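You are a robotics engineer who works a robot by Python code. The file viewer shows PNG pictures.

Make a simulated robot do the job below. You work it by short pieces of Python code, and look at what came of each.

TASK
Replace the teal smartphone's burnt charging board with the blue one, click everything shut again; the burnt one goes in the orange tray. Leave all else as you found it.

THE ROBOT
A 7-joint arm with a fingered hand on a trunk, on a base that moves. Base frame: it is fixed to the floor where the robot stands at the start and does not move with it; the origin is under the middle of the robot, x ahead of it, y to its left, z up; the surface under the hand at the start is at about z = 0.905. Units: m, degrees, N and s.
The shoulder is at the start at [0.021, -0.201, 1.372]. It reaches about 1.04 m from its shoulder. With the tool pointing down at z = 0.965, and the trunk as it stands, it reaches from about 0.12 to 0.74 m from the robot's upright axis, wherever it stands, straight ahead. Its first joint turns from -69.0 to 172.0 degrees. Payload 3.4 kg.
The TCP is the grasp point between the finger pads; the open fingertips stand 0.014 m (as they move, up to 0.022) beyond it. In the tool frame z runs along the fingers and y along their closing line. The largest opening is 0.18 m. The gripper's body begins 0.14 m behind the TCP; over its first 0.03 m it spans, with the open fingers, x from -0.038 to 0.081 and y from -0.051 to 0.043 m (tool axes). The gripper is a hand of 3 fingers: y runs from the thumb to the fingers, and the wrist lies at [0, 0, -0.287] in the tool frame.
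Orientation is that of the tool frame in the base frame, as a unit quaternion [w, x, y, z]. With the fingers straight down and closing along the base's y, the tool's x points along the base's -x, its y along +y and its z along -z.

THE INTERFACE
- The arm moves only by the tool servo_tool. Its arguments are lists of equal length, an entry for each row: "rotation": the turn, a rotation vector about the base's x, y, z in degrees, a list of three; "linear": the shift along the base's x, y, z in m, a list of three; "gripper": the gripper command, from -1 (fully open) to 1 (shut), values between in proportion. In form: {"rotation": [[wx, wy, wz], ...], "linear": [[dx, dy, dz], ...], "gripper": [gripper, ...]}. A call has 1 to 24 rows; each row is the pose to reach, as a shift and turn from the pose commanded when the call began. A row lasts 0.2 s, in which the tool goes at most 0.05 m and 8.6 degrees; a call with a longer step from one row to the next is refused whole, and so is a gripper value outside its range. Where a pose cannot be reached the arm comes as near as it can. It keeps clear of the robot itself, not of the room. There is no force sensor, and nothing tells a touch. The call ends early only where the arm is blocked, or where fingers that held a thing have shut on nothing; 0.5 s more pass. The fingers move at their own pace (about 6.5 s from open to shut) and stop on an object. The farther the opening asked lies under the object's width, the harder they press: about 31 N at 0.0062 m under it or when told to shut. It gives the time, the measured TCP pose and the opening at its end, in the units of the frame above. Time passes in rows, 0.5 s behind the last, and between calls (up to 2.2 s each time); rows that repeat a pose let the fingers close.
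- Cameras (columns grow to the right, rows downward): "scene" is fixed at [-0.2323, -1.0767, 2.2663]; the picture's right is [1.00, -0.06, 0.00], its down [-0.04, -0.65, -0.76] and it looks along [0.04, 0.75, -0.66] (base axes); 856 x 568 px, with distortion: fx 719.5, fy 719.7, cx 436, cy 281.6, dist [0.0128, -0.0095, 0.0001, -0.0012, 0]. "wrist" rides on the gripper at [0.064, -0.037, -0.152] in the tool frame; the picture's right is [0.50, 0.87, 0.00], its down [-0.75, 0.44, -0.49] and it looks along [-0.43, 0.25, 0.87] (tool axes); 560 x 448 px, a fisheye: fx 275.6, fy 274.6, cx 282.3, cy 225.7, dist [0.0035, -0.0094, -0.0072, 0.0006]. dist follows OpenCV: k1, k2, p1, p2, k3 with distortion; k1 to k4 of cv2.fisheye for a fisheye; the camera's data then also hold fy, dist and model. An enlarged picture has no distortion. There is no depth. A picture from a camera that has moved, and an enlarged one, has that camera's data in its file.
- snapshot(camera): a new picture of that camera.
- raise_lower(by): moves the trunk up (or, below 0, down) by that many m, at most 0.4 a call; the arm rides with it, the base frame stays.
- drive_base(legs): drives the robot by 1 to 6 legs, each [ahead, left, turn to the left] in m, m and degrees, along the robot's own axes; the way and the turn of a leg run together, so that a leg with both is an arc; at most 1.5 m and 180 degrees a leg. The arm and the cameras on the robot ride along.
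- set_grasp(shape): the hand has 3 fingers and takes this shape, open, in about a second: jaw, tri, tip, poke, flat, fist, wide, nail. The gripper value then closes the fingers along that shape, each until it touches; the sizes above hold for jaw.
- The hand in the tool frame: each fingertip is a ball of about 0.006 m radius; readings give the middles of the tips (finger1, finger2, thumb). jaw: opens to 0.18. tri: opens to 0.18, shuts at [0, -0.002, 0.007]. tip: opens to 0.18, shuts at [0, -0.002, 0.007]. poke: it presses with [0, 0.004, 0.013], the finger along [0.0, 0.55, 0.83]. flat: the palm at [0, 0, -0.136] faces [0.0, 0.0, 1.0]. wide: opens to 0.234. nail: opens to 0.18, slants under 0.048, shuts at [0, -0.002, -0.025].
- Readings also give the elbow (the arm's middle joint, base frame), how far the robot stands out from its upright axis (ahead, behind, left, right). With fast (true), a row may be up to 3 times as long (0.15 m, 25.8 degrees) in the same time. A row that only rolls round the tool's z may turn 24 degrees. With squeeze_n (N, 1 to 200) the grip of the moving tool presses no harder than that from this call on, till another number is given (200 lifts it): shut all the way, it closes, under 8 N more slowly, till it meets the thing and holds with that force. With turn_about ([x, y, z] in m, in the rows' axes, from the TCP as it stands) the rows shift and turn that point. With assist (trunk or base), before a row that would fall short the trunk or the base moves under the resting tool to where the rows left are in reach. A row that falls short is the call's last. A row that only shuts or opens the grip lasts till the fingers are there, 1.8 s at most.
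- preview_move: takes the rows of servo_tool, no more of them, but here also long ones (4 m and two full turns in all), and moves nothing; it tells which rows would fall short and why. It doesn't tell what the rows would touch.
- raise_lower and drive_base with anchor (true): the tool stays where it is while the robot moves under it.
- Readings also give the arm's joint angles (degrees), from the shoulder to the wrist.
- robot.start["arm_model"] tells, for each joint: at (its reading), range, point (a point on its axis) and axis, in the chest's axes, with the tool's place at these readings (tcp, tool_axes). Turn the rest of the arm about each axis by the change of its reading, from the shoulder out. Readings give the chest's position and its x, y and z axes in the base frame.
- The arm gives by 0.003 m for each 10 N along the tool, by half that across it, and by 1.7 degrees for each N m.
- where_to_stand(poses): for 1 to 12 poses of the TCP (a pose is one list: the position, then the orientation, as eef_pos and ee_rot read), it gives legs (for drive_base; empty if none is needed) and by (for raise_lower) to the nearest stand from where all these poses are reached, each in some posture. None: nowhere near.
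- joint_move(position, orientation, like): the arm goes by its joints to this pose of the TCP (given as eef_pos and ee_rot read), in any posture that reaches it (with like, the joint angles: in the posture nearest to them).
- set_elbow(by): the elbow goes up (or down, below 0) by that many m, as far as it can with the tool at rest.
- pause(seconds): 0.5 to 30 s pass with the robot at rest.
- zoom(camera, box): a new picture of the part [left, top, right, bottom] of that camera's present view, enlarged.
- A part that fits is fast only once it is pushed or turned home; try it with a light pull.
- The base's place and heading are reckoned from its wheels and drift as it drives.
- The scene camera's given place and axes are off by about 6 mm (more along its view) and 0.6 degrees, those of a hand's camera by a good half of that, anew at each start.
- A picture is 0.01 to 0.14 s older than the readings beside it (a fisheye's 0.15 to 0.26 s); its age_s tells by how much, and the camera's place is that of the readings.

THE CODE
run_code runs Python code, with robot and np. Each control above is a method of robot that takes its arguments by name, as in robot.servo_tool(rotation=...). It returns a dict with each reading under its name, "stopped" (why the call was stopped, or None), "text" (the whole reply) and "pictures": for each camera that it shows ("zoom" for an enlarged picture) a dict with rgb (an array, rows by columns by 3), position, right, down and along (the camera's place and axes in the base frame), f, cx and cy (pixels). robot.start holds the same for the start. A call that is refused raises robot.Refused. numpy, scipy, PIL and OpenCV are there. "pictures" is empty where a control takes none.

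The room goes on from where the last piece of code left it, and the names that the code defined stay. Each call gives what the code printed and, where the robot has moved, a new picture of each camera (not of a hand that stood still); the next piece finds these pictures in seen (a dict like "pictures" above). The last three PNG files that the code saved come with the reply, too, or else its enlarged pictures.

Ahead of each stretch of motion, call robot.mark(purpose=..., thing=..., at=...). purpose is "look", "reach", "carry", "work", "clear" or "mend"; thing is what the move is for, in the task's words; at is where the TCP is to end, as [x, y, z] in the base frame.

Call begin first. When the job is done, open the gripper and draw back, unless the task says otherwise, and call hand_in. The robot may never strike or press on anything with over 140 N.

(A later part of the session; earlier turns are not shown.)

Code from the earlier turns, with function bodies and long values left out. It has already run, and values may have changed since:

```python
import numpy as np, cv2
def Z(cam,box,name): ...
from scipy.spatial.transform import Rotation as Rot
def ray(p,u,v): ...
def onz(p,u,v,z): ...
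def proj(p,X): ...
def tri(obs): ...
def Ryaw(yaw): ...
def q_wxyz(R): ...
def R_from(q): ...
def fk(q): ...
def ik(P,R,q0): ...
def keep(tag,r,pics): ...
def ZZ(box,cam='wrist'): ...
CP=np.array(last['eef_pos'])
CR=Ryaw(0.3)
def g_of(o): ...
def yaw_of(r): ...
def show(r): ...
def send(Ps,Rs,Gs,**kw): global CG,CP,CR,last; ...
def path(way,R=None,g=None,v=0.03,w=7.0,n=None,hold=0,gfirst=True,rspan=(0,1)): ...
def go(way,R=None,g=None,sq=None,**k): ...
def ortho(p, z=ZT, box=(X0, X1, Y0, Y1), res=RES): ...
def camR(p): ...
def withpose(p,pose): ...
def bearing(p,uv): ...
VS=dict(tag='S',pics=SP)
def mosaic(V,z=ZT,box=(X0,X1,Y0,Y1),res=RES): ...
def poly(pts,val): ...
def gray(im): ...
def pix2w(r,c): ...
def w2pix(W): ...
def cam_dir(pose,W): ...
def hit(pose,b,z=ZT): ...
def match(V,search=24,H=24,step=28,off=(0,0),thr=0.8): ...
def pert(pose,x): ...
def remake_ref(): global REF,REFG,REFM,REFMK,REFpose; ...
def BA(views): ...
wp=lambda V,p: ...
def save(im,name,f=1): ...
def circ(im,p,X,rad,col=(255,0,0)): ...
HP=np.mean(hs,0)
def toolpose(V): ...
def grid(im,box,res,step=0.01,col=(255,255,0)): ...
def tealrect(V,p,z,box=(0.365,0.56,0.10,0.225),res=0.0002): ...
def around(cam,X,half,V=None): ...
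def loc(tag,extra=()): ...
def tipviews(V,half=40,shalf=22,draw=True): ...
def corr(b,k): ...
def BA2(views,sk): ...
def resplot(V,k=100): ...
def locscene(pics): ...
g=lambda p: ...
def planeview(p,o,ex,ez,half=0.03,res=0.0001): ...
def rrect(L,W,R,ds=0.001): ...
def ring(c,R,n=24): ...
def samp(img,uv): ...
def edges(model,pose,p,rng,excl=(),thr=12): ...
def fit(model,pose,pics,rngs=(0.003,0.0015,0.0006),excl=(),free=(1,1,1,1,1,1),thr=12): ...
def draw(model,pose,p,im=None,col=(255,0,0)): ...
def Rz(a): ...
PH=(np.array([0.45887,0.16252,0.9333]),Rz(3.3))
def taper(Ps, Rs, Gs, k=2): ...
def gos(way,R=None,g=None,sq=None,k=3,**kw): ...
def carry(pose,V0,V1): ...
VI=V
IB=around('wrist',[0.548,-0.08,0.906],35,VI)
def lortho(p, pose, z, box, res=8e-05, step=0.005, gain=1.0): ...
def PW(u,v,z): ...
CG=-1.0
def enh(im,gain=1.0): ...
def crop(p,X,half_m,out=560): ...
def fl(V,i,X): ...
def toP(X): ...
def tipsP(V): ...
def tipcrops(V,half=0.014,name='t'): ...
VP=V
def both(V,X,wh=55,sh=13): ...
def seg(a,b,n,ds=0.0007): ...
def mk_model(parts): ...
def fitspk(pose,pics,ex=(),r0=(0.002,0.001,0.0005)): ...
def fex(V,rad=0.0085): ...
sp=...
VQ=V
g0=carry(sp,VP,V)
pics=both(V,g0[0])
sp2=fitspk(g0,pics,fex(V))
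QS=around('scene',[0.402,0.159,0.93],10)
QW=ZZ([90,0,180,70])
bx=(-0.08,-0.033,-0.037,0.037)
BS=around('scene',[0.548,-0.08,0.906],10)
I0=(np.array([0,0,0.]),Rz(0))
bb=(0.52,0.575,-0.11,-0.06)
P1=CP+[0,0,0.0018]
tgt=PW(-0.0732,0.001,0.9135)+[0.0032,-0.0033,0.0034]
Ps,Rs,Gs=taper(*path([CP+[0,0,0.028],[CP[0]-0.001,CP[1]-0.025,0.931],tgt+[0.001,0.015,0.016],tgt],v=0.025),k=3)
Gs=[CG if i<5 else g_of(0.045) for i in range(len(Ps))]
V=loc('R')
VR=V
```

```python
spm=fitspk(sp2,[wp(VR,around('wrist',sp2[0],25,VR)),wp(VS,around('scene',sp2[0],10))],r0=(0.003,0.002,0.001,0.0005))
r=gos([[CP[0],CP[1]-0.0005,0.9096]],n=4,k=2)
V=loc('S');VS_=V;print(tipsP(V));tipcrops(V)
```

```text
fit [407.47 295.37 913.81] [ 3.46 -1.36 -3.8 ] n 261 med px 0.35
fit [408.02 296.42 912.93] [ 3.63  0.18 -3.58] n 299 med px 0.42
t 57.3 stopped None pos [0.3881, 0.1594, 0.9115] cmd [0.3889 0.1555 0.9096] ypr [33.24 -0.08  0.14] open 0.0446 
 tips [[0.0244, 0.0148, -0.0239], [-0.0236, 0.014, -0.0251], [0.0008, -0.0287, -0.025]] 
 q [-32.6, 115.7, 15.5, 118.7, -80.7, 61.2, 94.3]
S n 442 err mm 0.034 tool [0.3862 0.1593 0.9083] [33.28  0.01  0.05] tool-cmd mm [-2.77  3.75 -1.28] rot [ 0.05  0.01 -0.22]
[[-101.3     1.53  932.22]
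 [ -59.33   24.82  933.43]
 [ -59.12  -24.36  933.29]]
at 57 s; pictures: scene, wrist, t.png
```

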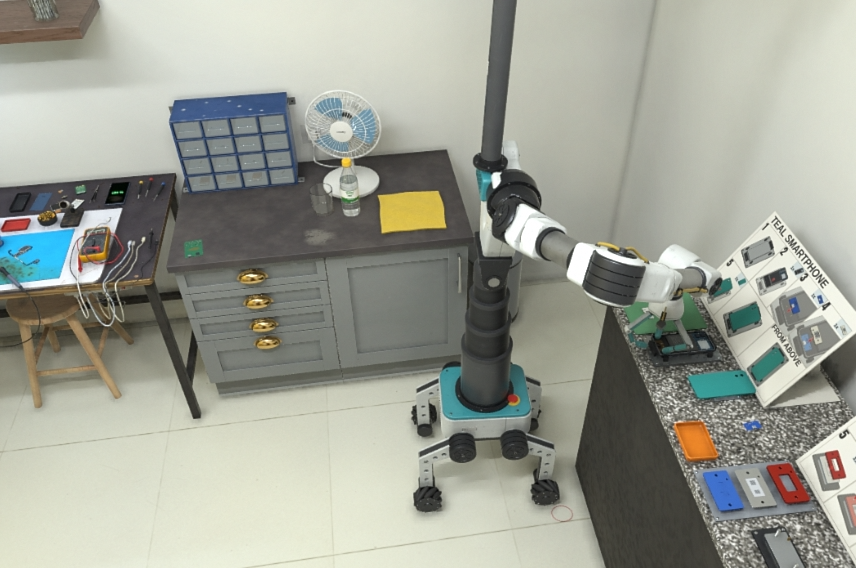

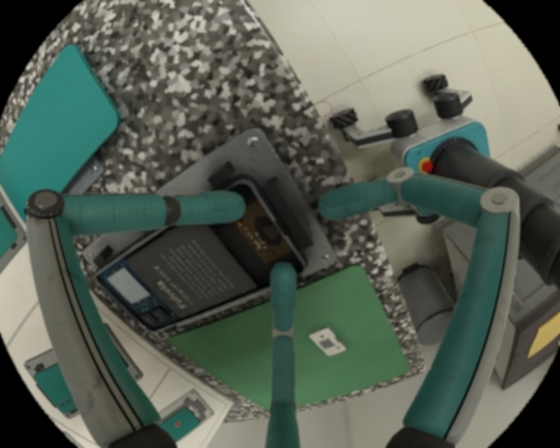

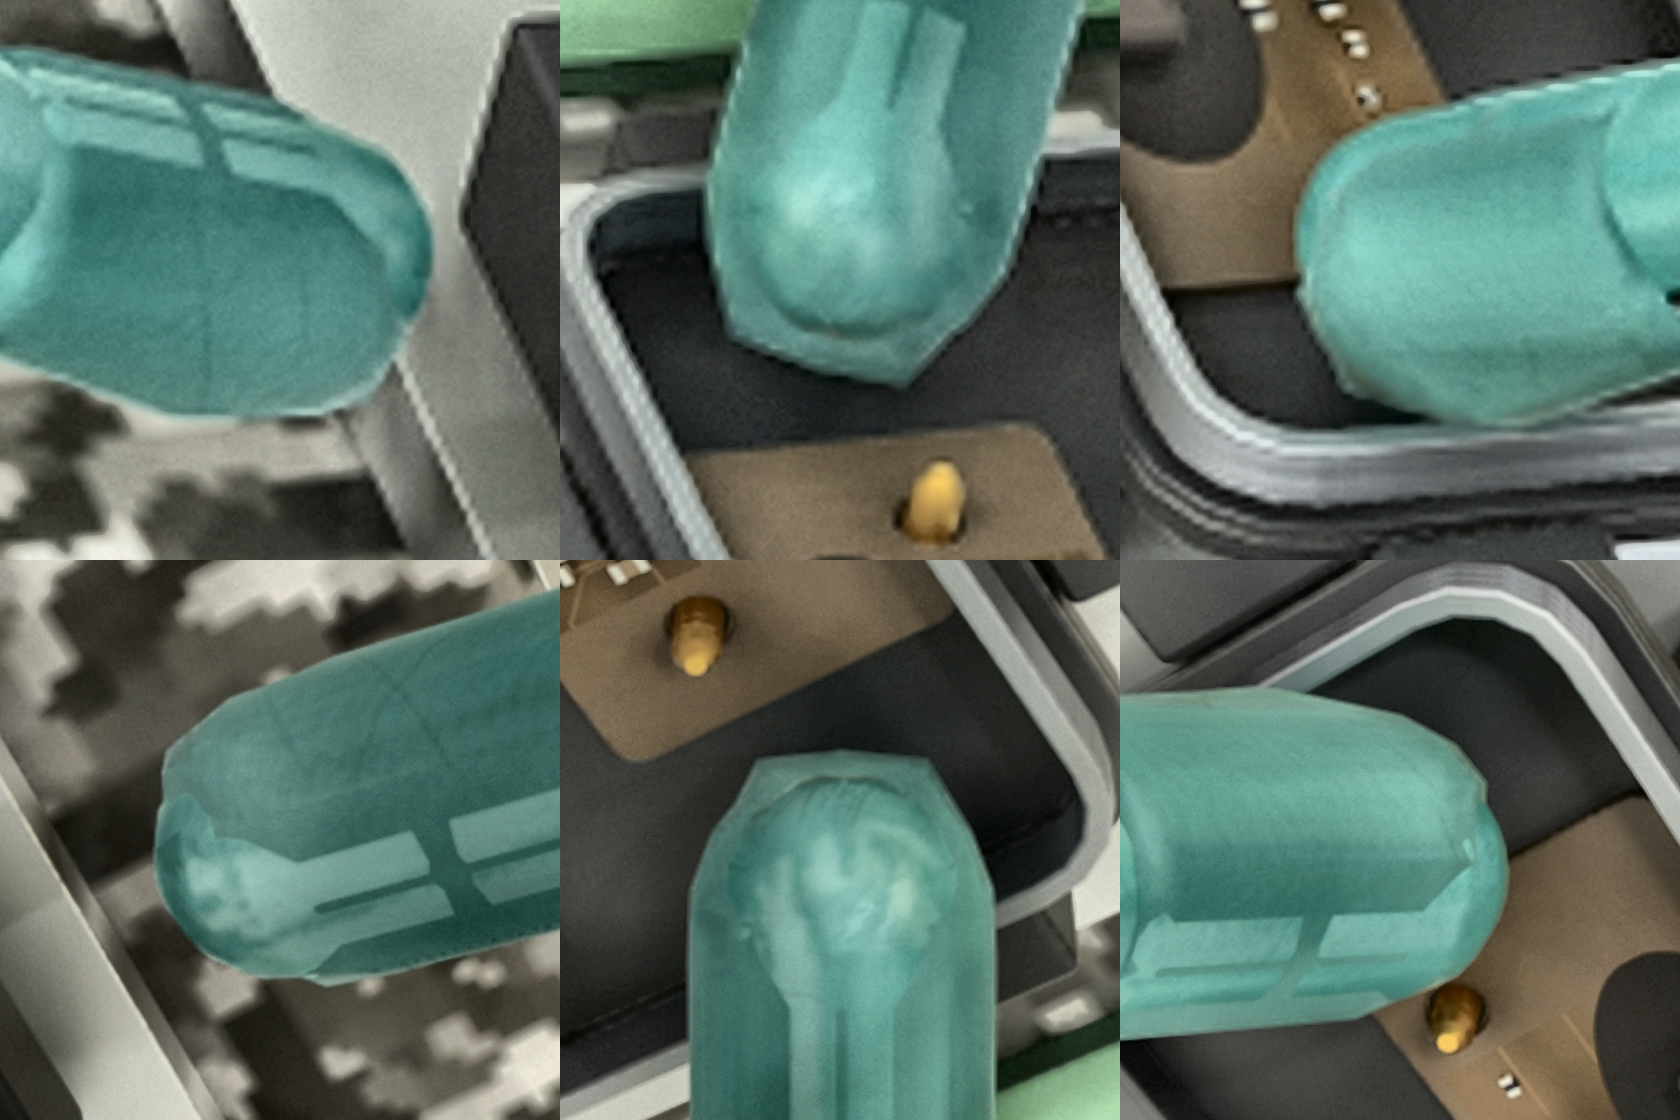

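```python
r=send([CP]*2,[CR]*2,[g_of(0.032)]*2,squeeze_n=8)
V=loc('T');VT=V;print(tipsP(V));tipcrops(V);both(V,PW(-0.06,0,0.93));
```

```text
t 58.8 stopped None pos [0.3864, 0.158, 0.9104] cmd [0.3889 0.1555 0.9096] ypr [33.46 -0.08  0.14] open 0.032 
 tips [[0.019, 0.0112, -0.0237], [-0.0188, 0.0112, -0.0249], [0.0006, -0.0223, -0.0242]] 
 q [-32.8, 115.9, 15.4, 118.8, -80.9, 61.2, 94.6]
T n 438 err mm 0.031 tool [0.3853 0.1591 0.9067] [33.26  0.1  -0.15] tool-cmd mm [-3.6   3.63 -2.94] rot [-0.15  0.1  -0.24]
[[-95.62   1.13 930.4 ]
 [-62.86  20.01 931.49]
 [-62.94 -18.71 930.89]]
at 59 s; pictures: scene, wrist, t.png, s.png
```

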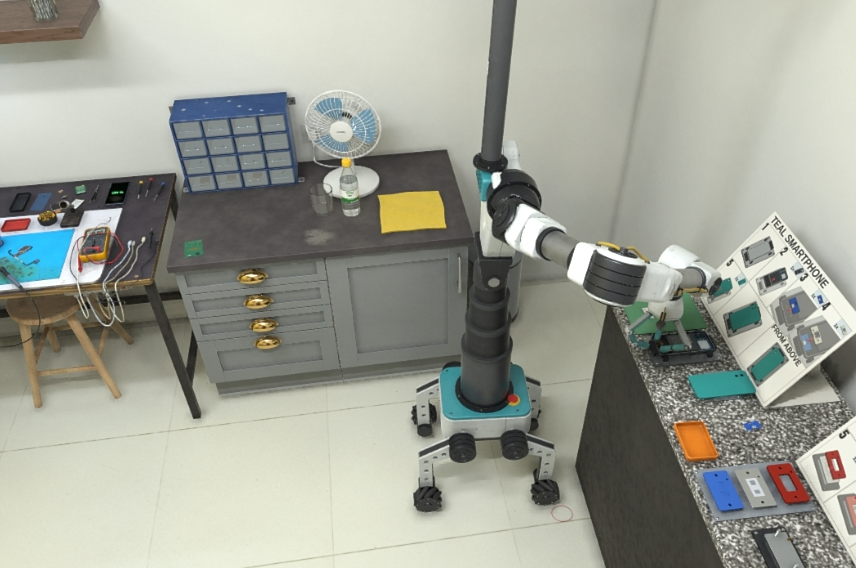

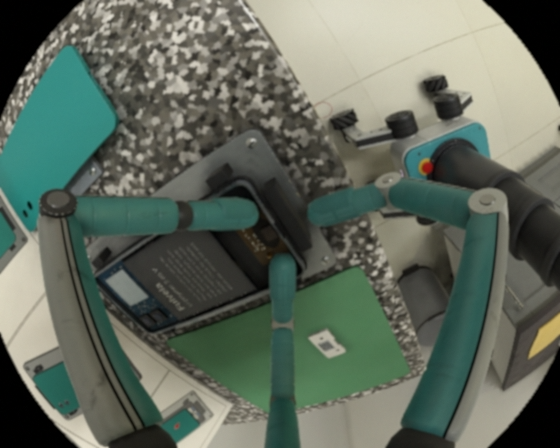

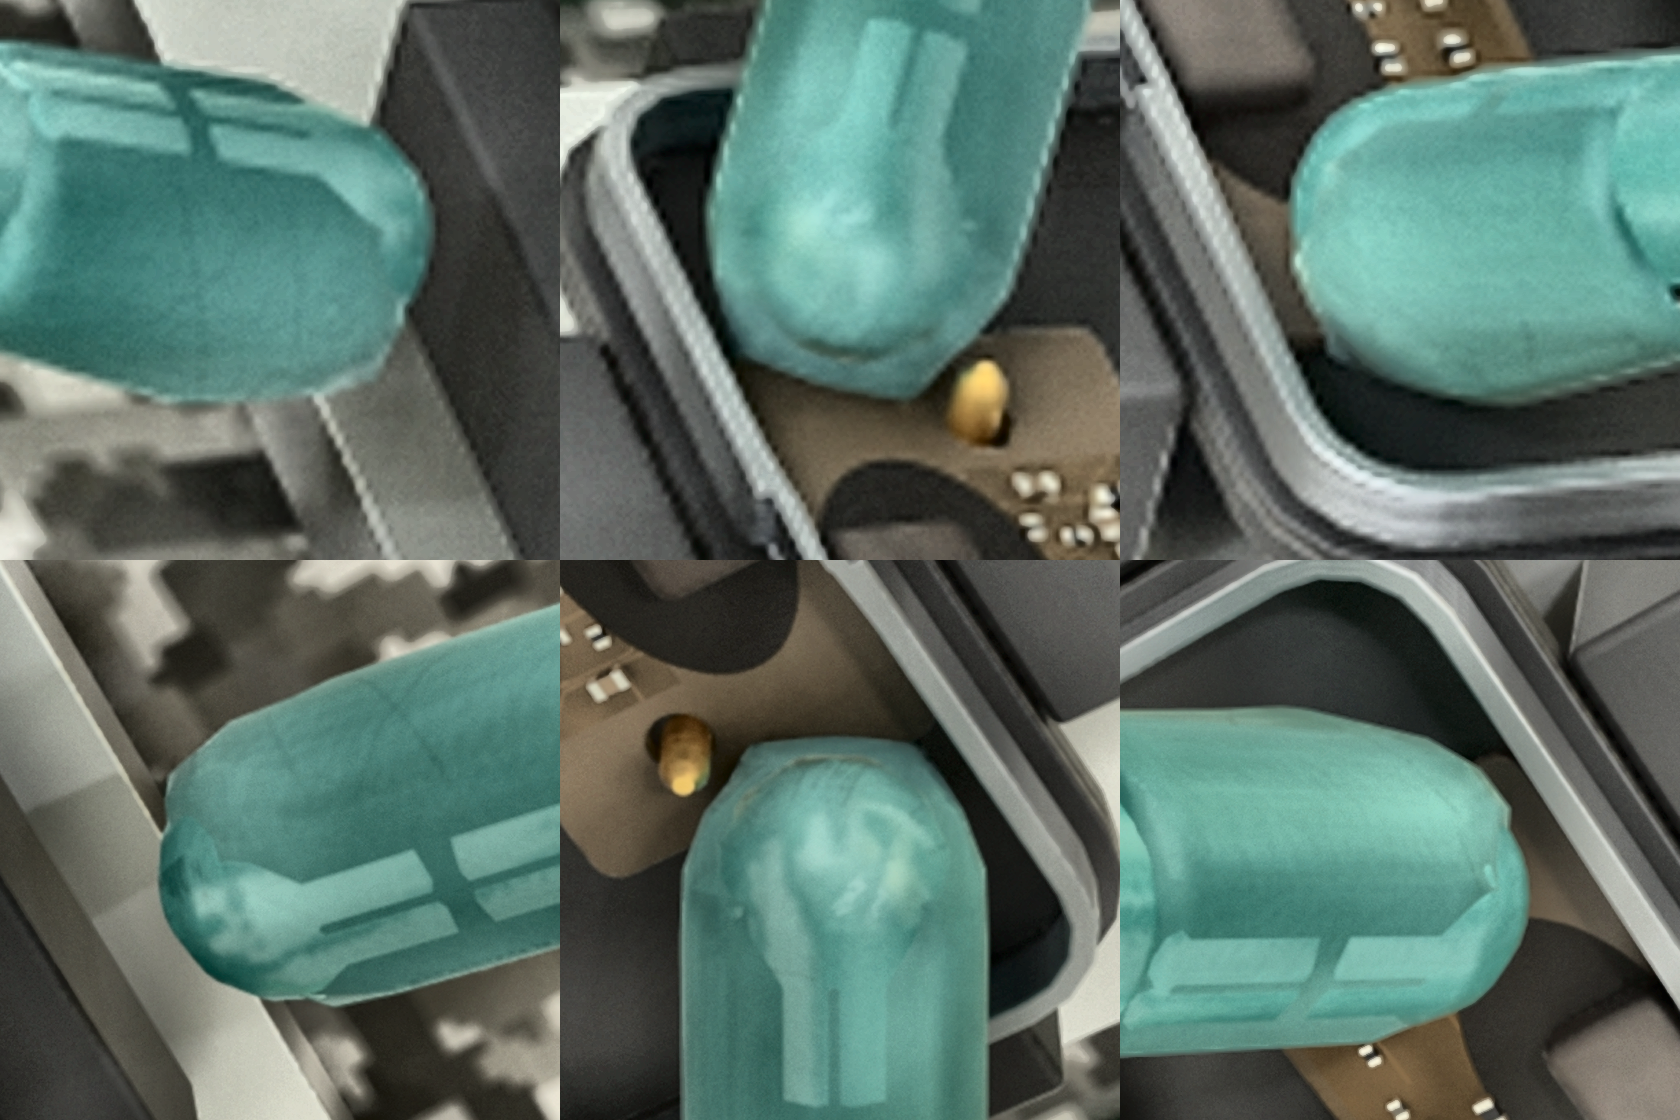

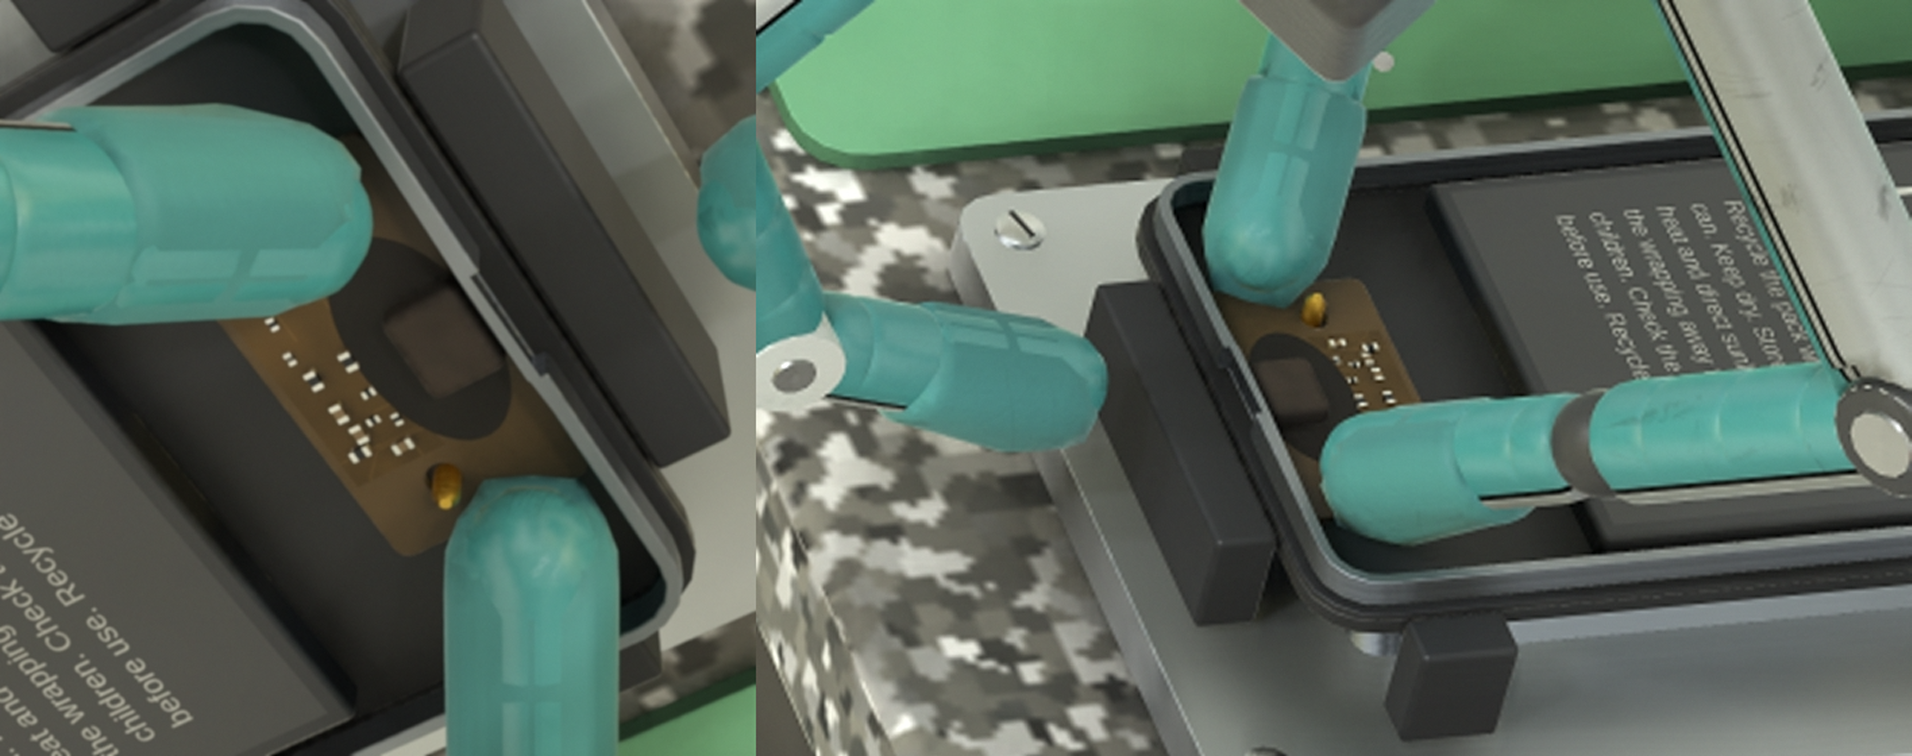

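```python
HP0=HP.copy();HP=HP0*(1-3.3/170)
OFF=np.array([0.00385,-0.0021,0.00065])
def Rtilt(yaw,tau,axis_yaw=None):
    a=np.radians((yaw-30 if axis_yaw is None else axis_yaw)+90)
    return Rot.from_rotvec(np.radians(tau)*np.array([np.cos(a),np.sin(a),0]))*Ryaw(yaw)
tgt=PW(-0.0741,0.0,0.9434)+OFF
robot.mark(purpose='mend',thing="the burnt charging board",at=list(map(float,tgt)))
r=go([CP+[0,0,0.050]],v=0.015)
last=robot.set_grasp(shape='jaw');show(last);CG=-1.0
r=gos([tgt+[0,0,0.009]],Rtilt(33.5,8),g_of(0.041),n=21)
V=loc('U');VU=V;print(tipsP(V));tipcrops(V);both(V,PW(-0.06,0,0.935));
```

```text
t 60.5 stopped None pos [0.3862, 0.1573, 0.9602] cmd [0.3889 0.1555 0.9596] ypr [33.46 -0.08  0.14] open 0.0318 
 tips [[0.019, 0.0112, -0.0237], [-0.0188, 0.0112, -0.0249], [-0.0006, -0.0237, -0.0242]] 
 q [-24.8, 114.9, 15.1, 119.4, -76.6, 67.7, 92.7]
t 61.4 stopped None pos [0.3863, 0.1571, 0.96] cmd [0.3889 0.1555 0.9596] ypr [33.46  0.03  0.11] open 0.1747 
 tips [[0.0783, 0.0445, 0.0082], [-0.0783, 0.0456, 0.0084], [0.0003, -0.0946, 0.0071]] 
 q [-24.9, 115.0, 15.2, 119.3, -76.6, 67.7, 92.7]
t 68.8 stopped None pos [0.3859, 0.1581, 0.9526] cmd [0.3887 0.1562 0.9531] ypr [33.48  7.92 -0.35] open 0.0404 
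 tips [[0.023, 0.0131, 0.0069], [-0.0231, 0.0132, 0.0077], [0.0003, -0.0271, 0.0087]] 
 q [-32.4, 120.5, 17.8, 113.4, -69.3, 69.3, 88.3]
U n 562 err mm 0.05 tool [0.3846 0.1582 0.9527] [33.33  7.82 -0.51] tool-cmd mm [-4.11  2.05 -0.35] rot [-0.05 -0.17 -0.2 ]
[[-101.53   -0.2   949.48]
 [ -62.14   22.93  943.22]
 [ -62.38  -23.67  942.3 ]]
at 69 s; pictures: scene, wrist, t.png, s.png
```

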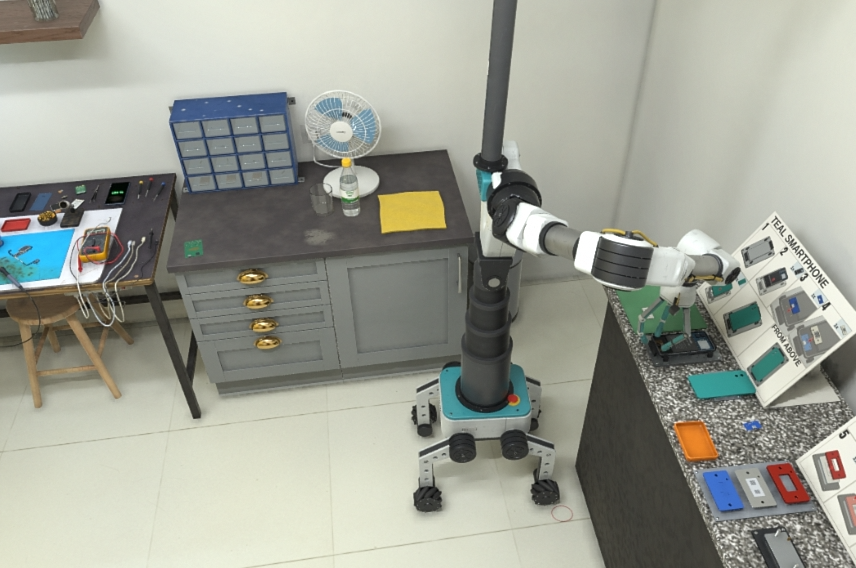

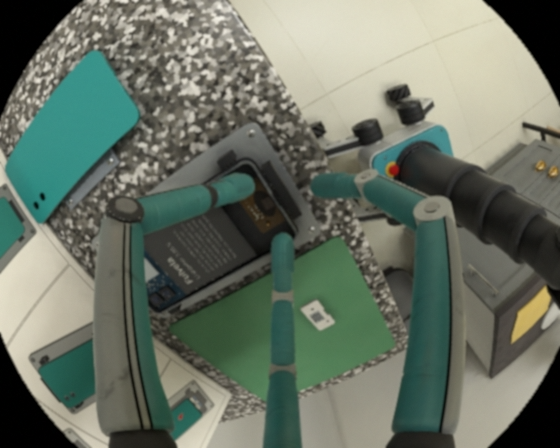

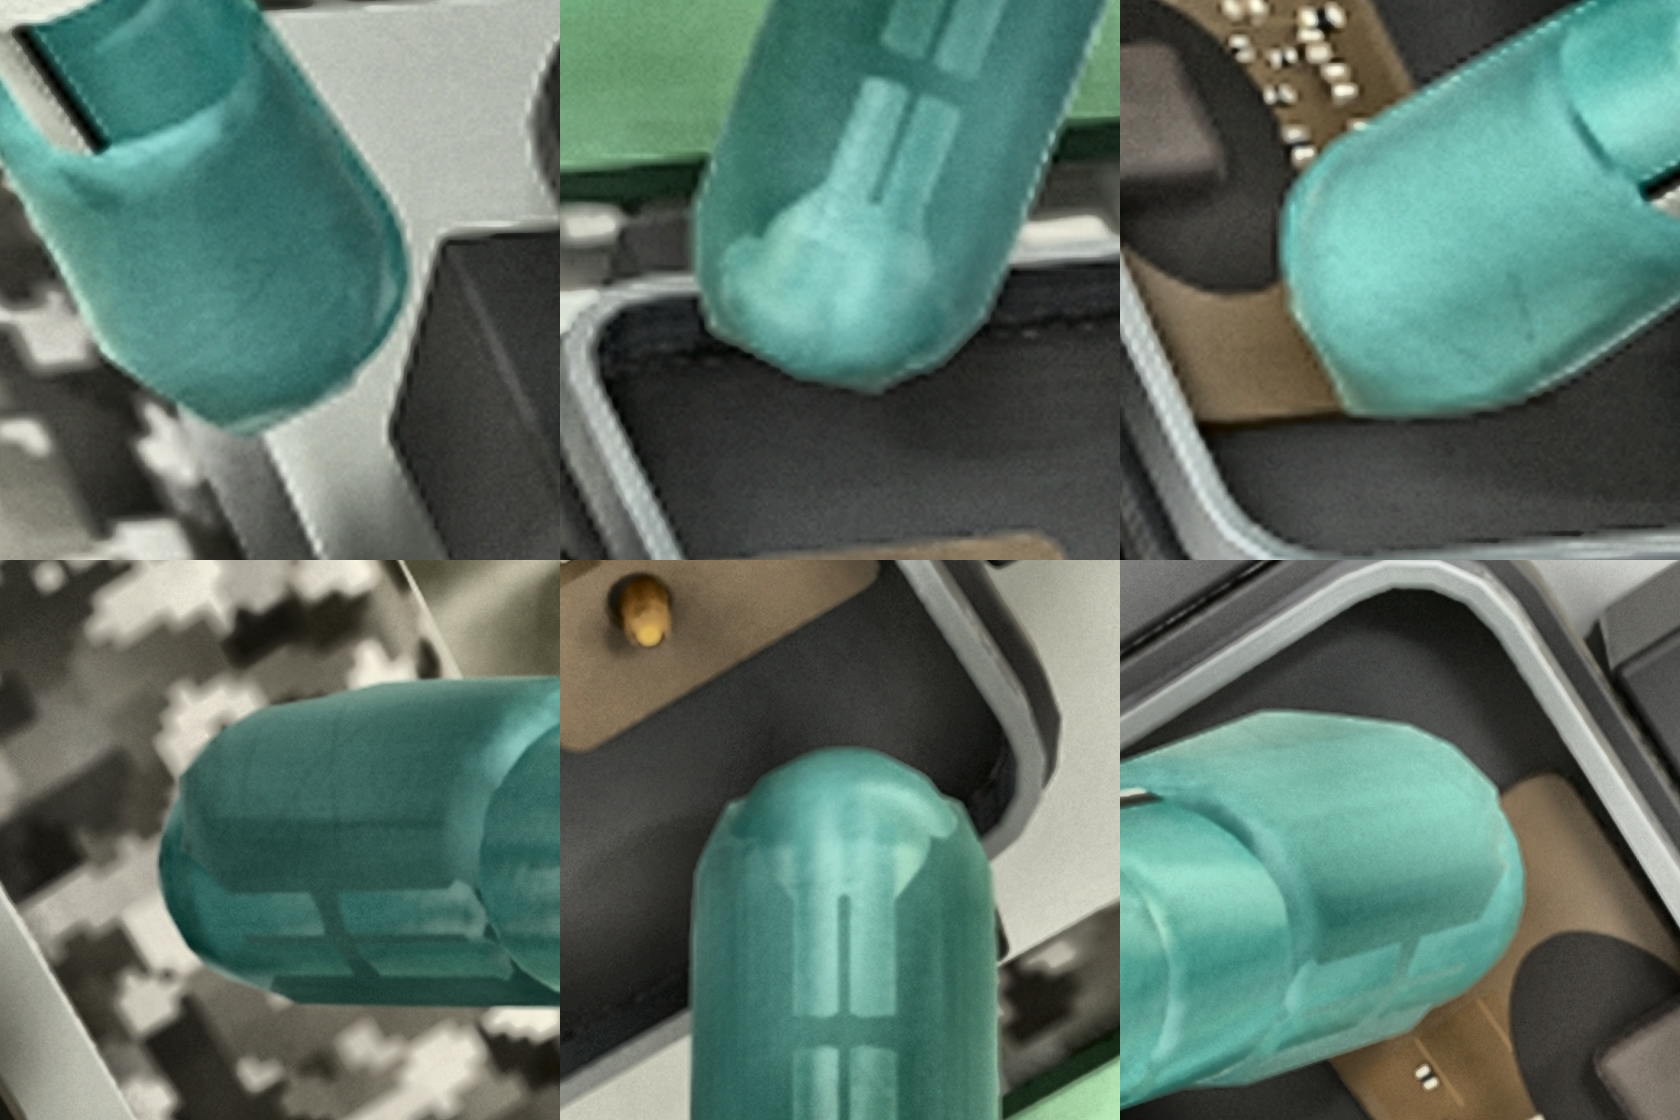

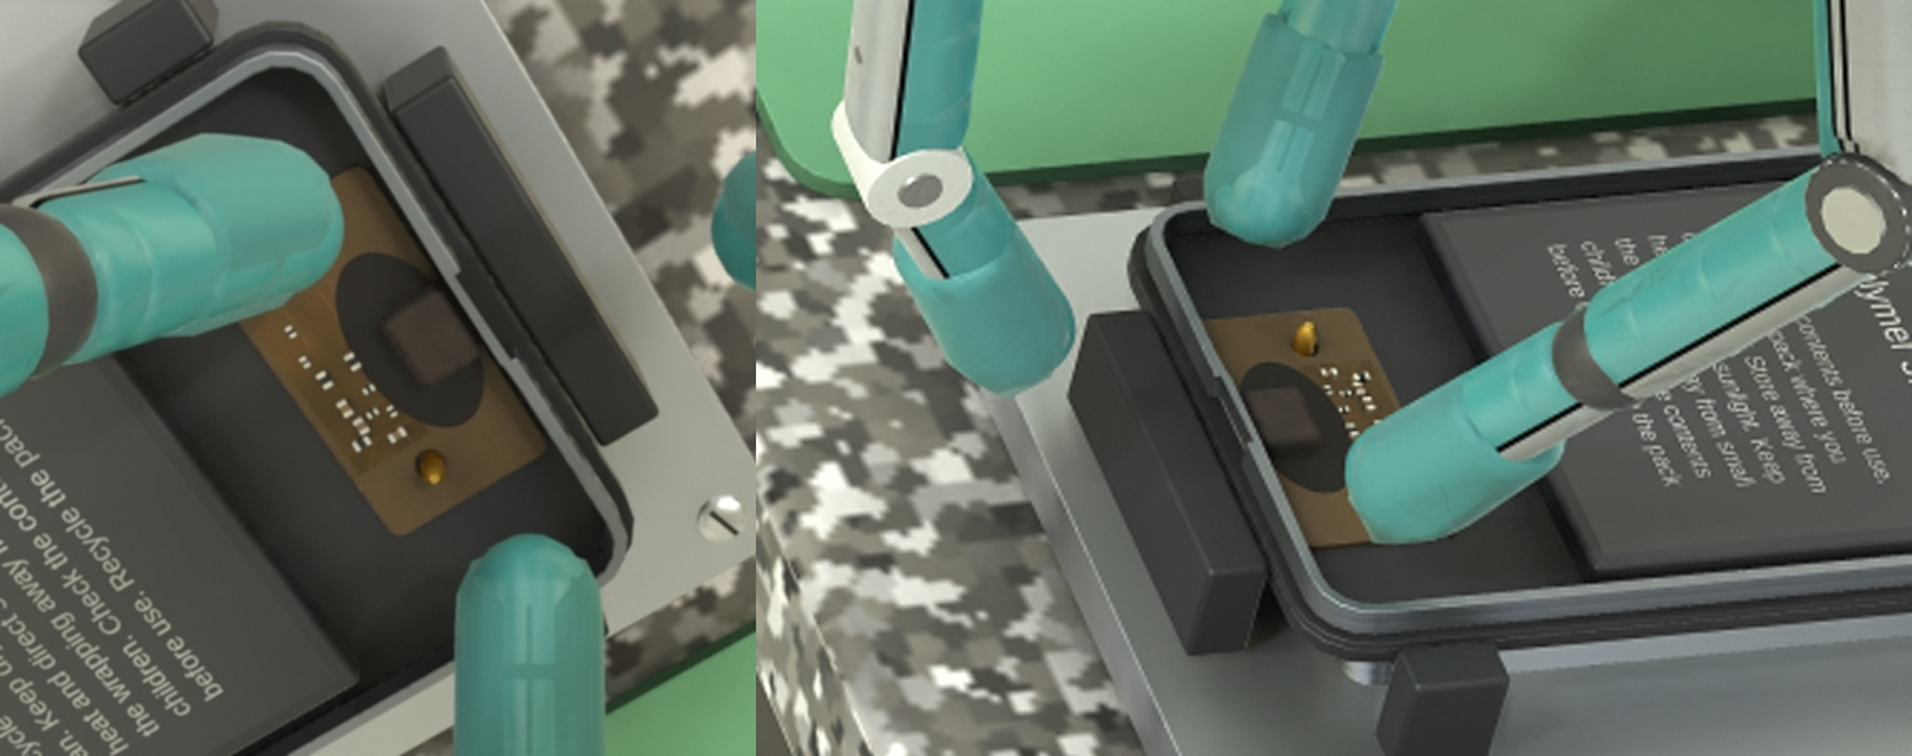

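```python
r=gos([CP+[0.001,0.0003,-0.0098]],n=5,k=2)
V=loc('V');VV=V;print(tipsP(V));tipcrops(V)
```

```text
t 70.3 stopped None pos [0.3879, 0.1587, 0.944] cmd [0.3897 0.1565 0.9433] ypr [33.48  7.92 -0.35] open 0.0404 
 tips [[0.023, 0.0131, 0.0069], [-0.0231, 0.0132, 0.0077], [0.0003, -0.0271, 0.0087]] 
 q [-33.7, 120.9, 17.8, 113.1, -69.6, 68.0, 88.4]
V n 536 err mm 0.043 tool [0.3858 0.1581 0.9437] [33.33  7.8  -0.53] tool-cmd mm [-3.92  1.6   0.48] rot [-0.07 -0.19 -0.2 ]
[[-100.34   -0.41  940.49]
 [ -60.95   22.72  934.25]
 [ -61.2   -23.88  933.34]]
at 70 s; pictures: scene, wrist, t.png
```

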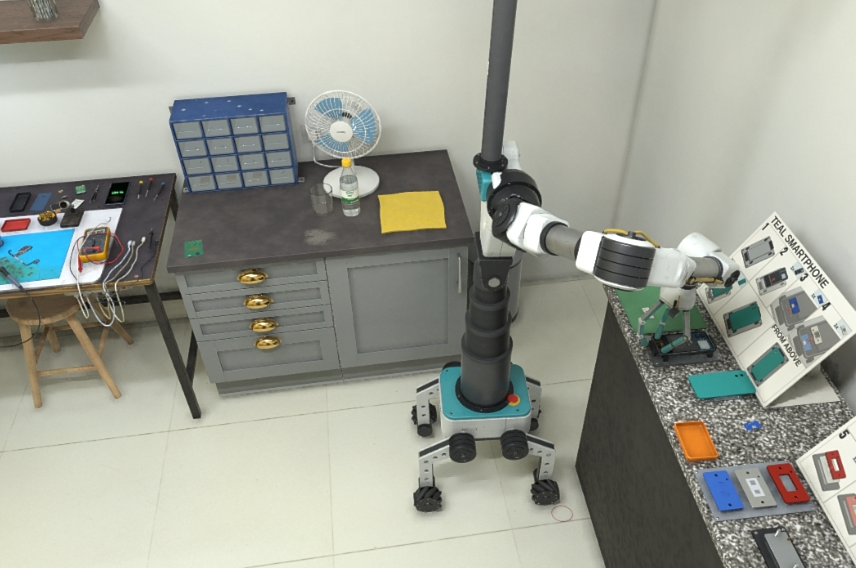

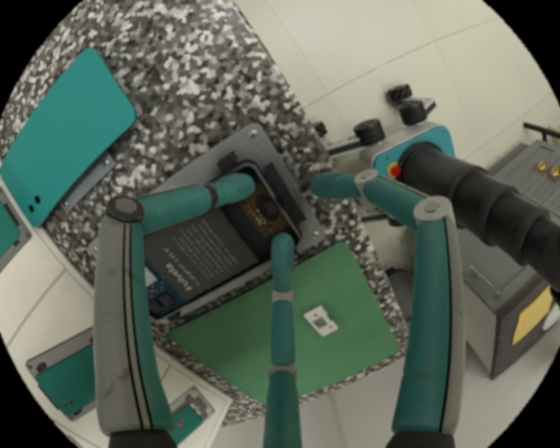

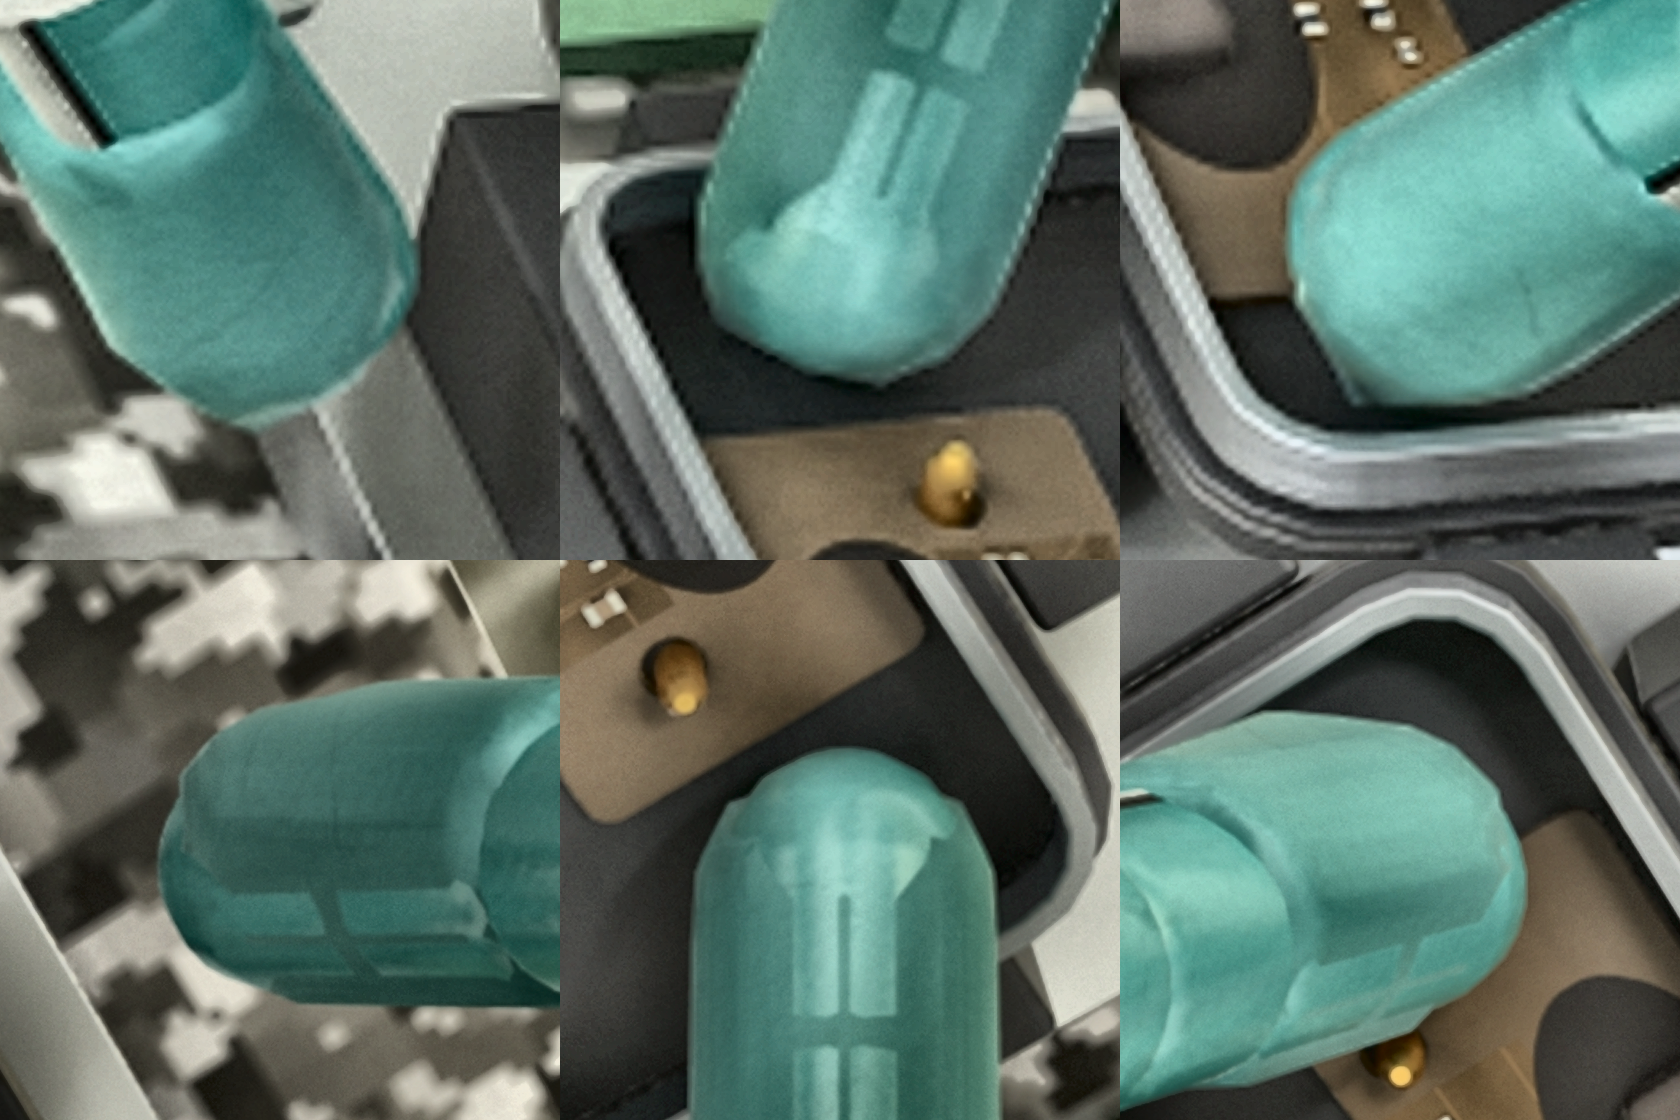

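```python
for V,i,a,b in [(VV,1,(320,386),(173,242)),(VU,1,(314,393),(173,242)),(VS_,1,(344,388),(198,198)),(VS_,1,(170,337),(368,198)),(VT,1,(349,399),(190,187)),(VT,1,(177,353),(360,183)),(VR,1,(334,409),(200,176))]:
    X,e=tri([(V['cs'][i],*a),(V['cw'][i],*b)]);print(V['tag'],i,toP(X),np.round(np.array(e)*1e3,2))
for z in (0.9275,0.9285,0.9295):
    print(z,toP(onz(VV['cs'][1],320,386,z)),toP(onz(VV['cs'][1],153,320,z+0.001)),toP(onz(VV['cs'][2],232,402,z+0.001)))
# ball centres from the wrist picture, on the fingers' radial planes
for V,i,uv in [(VV,1,(284,300)),(VV,2,(293,320)),(VV,0,(273,305))]:
    o,d=ray(V['cw'][i],*uv);tp=V['tool'];o=tp[1].inv().apply(o-tp[0]);d=tp[1].inv().apply(d)
    for z in (0.006,0.007,0.008):
        x=o+d*(z-o[2])/d[2];print(i,x*1e3,round(np.hypot(x[0],x[1])*1e3,2),round(np.degrees(np.arctan2(x[1],x[0])),1))
```

```text
V 1 [[-56.42  22.78 925.51]] [0.73 0.73]
U 1 [[-57.43  23.61 933.34]] [0.78 0.78]
S 1 [[-56.57  21.12 929.16]] [0.08 0.08]
S 1 [[-64.37  24.86 929.99]] [0.07 0.07]
T 1 [[-60.31  15.19 927.6 ]] [0.07 0.07]
T 1 [[-68.01  18.92 928.09]] [0.12 0.12]
R 1 [[-56.31  21.58 932.68]] [0.03 0.03]
0.9275 [[-57.96  21.52 927.5 ]] [[-65.2   26.07 928.5 ]] [[-63.94 -27.36 928.5 ]]
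0.9285 [[-58.48  20.61 928.5 ]] [[-65.71  25.15 929.5 ]] [[-64.45 -28.24 929.5 ]]
0.9295 [[-59.   19.7 929.5]] [[-66.23  24.23 930.5 ]] [[-64.97 -29.12 930.5 ]]
1 [-23.0796  13.4184   6.    ] 26.7 149.8
1 [-23.6378  13.7415   7.    ] 27.34 149.8
1 [-24.1959  14.0647   8.    ] 27.99 149.8
2 [ -0.177  -25.7889   6.    ] 25.79 -90.4
2 [ -0.588  -25.7176   7.    ] 25.72 -91.3
2 [ -0.999  -25.6464   8.    ] 25.67 -92.2
0 [21.9598 13.2497  6.    ] 25.65 31.1
0 [21.691  13.5717  7.    ] 25.59 32.0
0 [21.4222 13.8938  8.    ] 25.53 33.0
at 70 s; pictures: none, as the robot has not moved
```

```python
P1=CP+[0,0.0003,-0.0005]
r=send([P1]*2,[CR]*2,[g_of(0.027)]*2,squeeze_n=8)
V=loc('W');VW=V;print(tipsP(V));tipcrops(V);both(V,PW(-0.06,0,0.93));
```

```text
t 71.5 stopped None pos [0.3886, 0.1575, 0.9442] cmd [0.3897 0.1568 0.9428] ypr [33.23  8.14 -0.4 ] open 0.0294 
 tips [[0.0069, 0.0043, 0.0036], [-0.018, 0.0122, 0.0073], [-0.0001, -0.0212, 0.0067]] 
 q [-34.2, 121.3, 18.0, 112.7, -69.2, 68.1, 88.3]
W n 535 err mm 0.043 tool [0.3868 0.1578 0.943 ] [33.19  8.21 -0.57] tool-cmd mm [-2.98  1.05  0.21] rot [-0.13  0.22 -0.34]
[[-80.81  -0.27 940.55]
 [-63.86  18.97 934.33]
 [-62.68 -18.91 934.83]]
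at 72 s; pictures: scene, wrist, t.png, s.png
```

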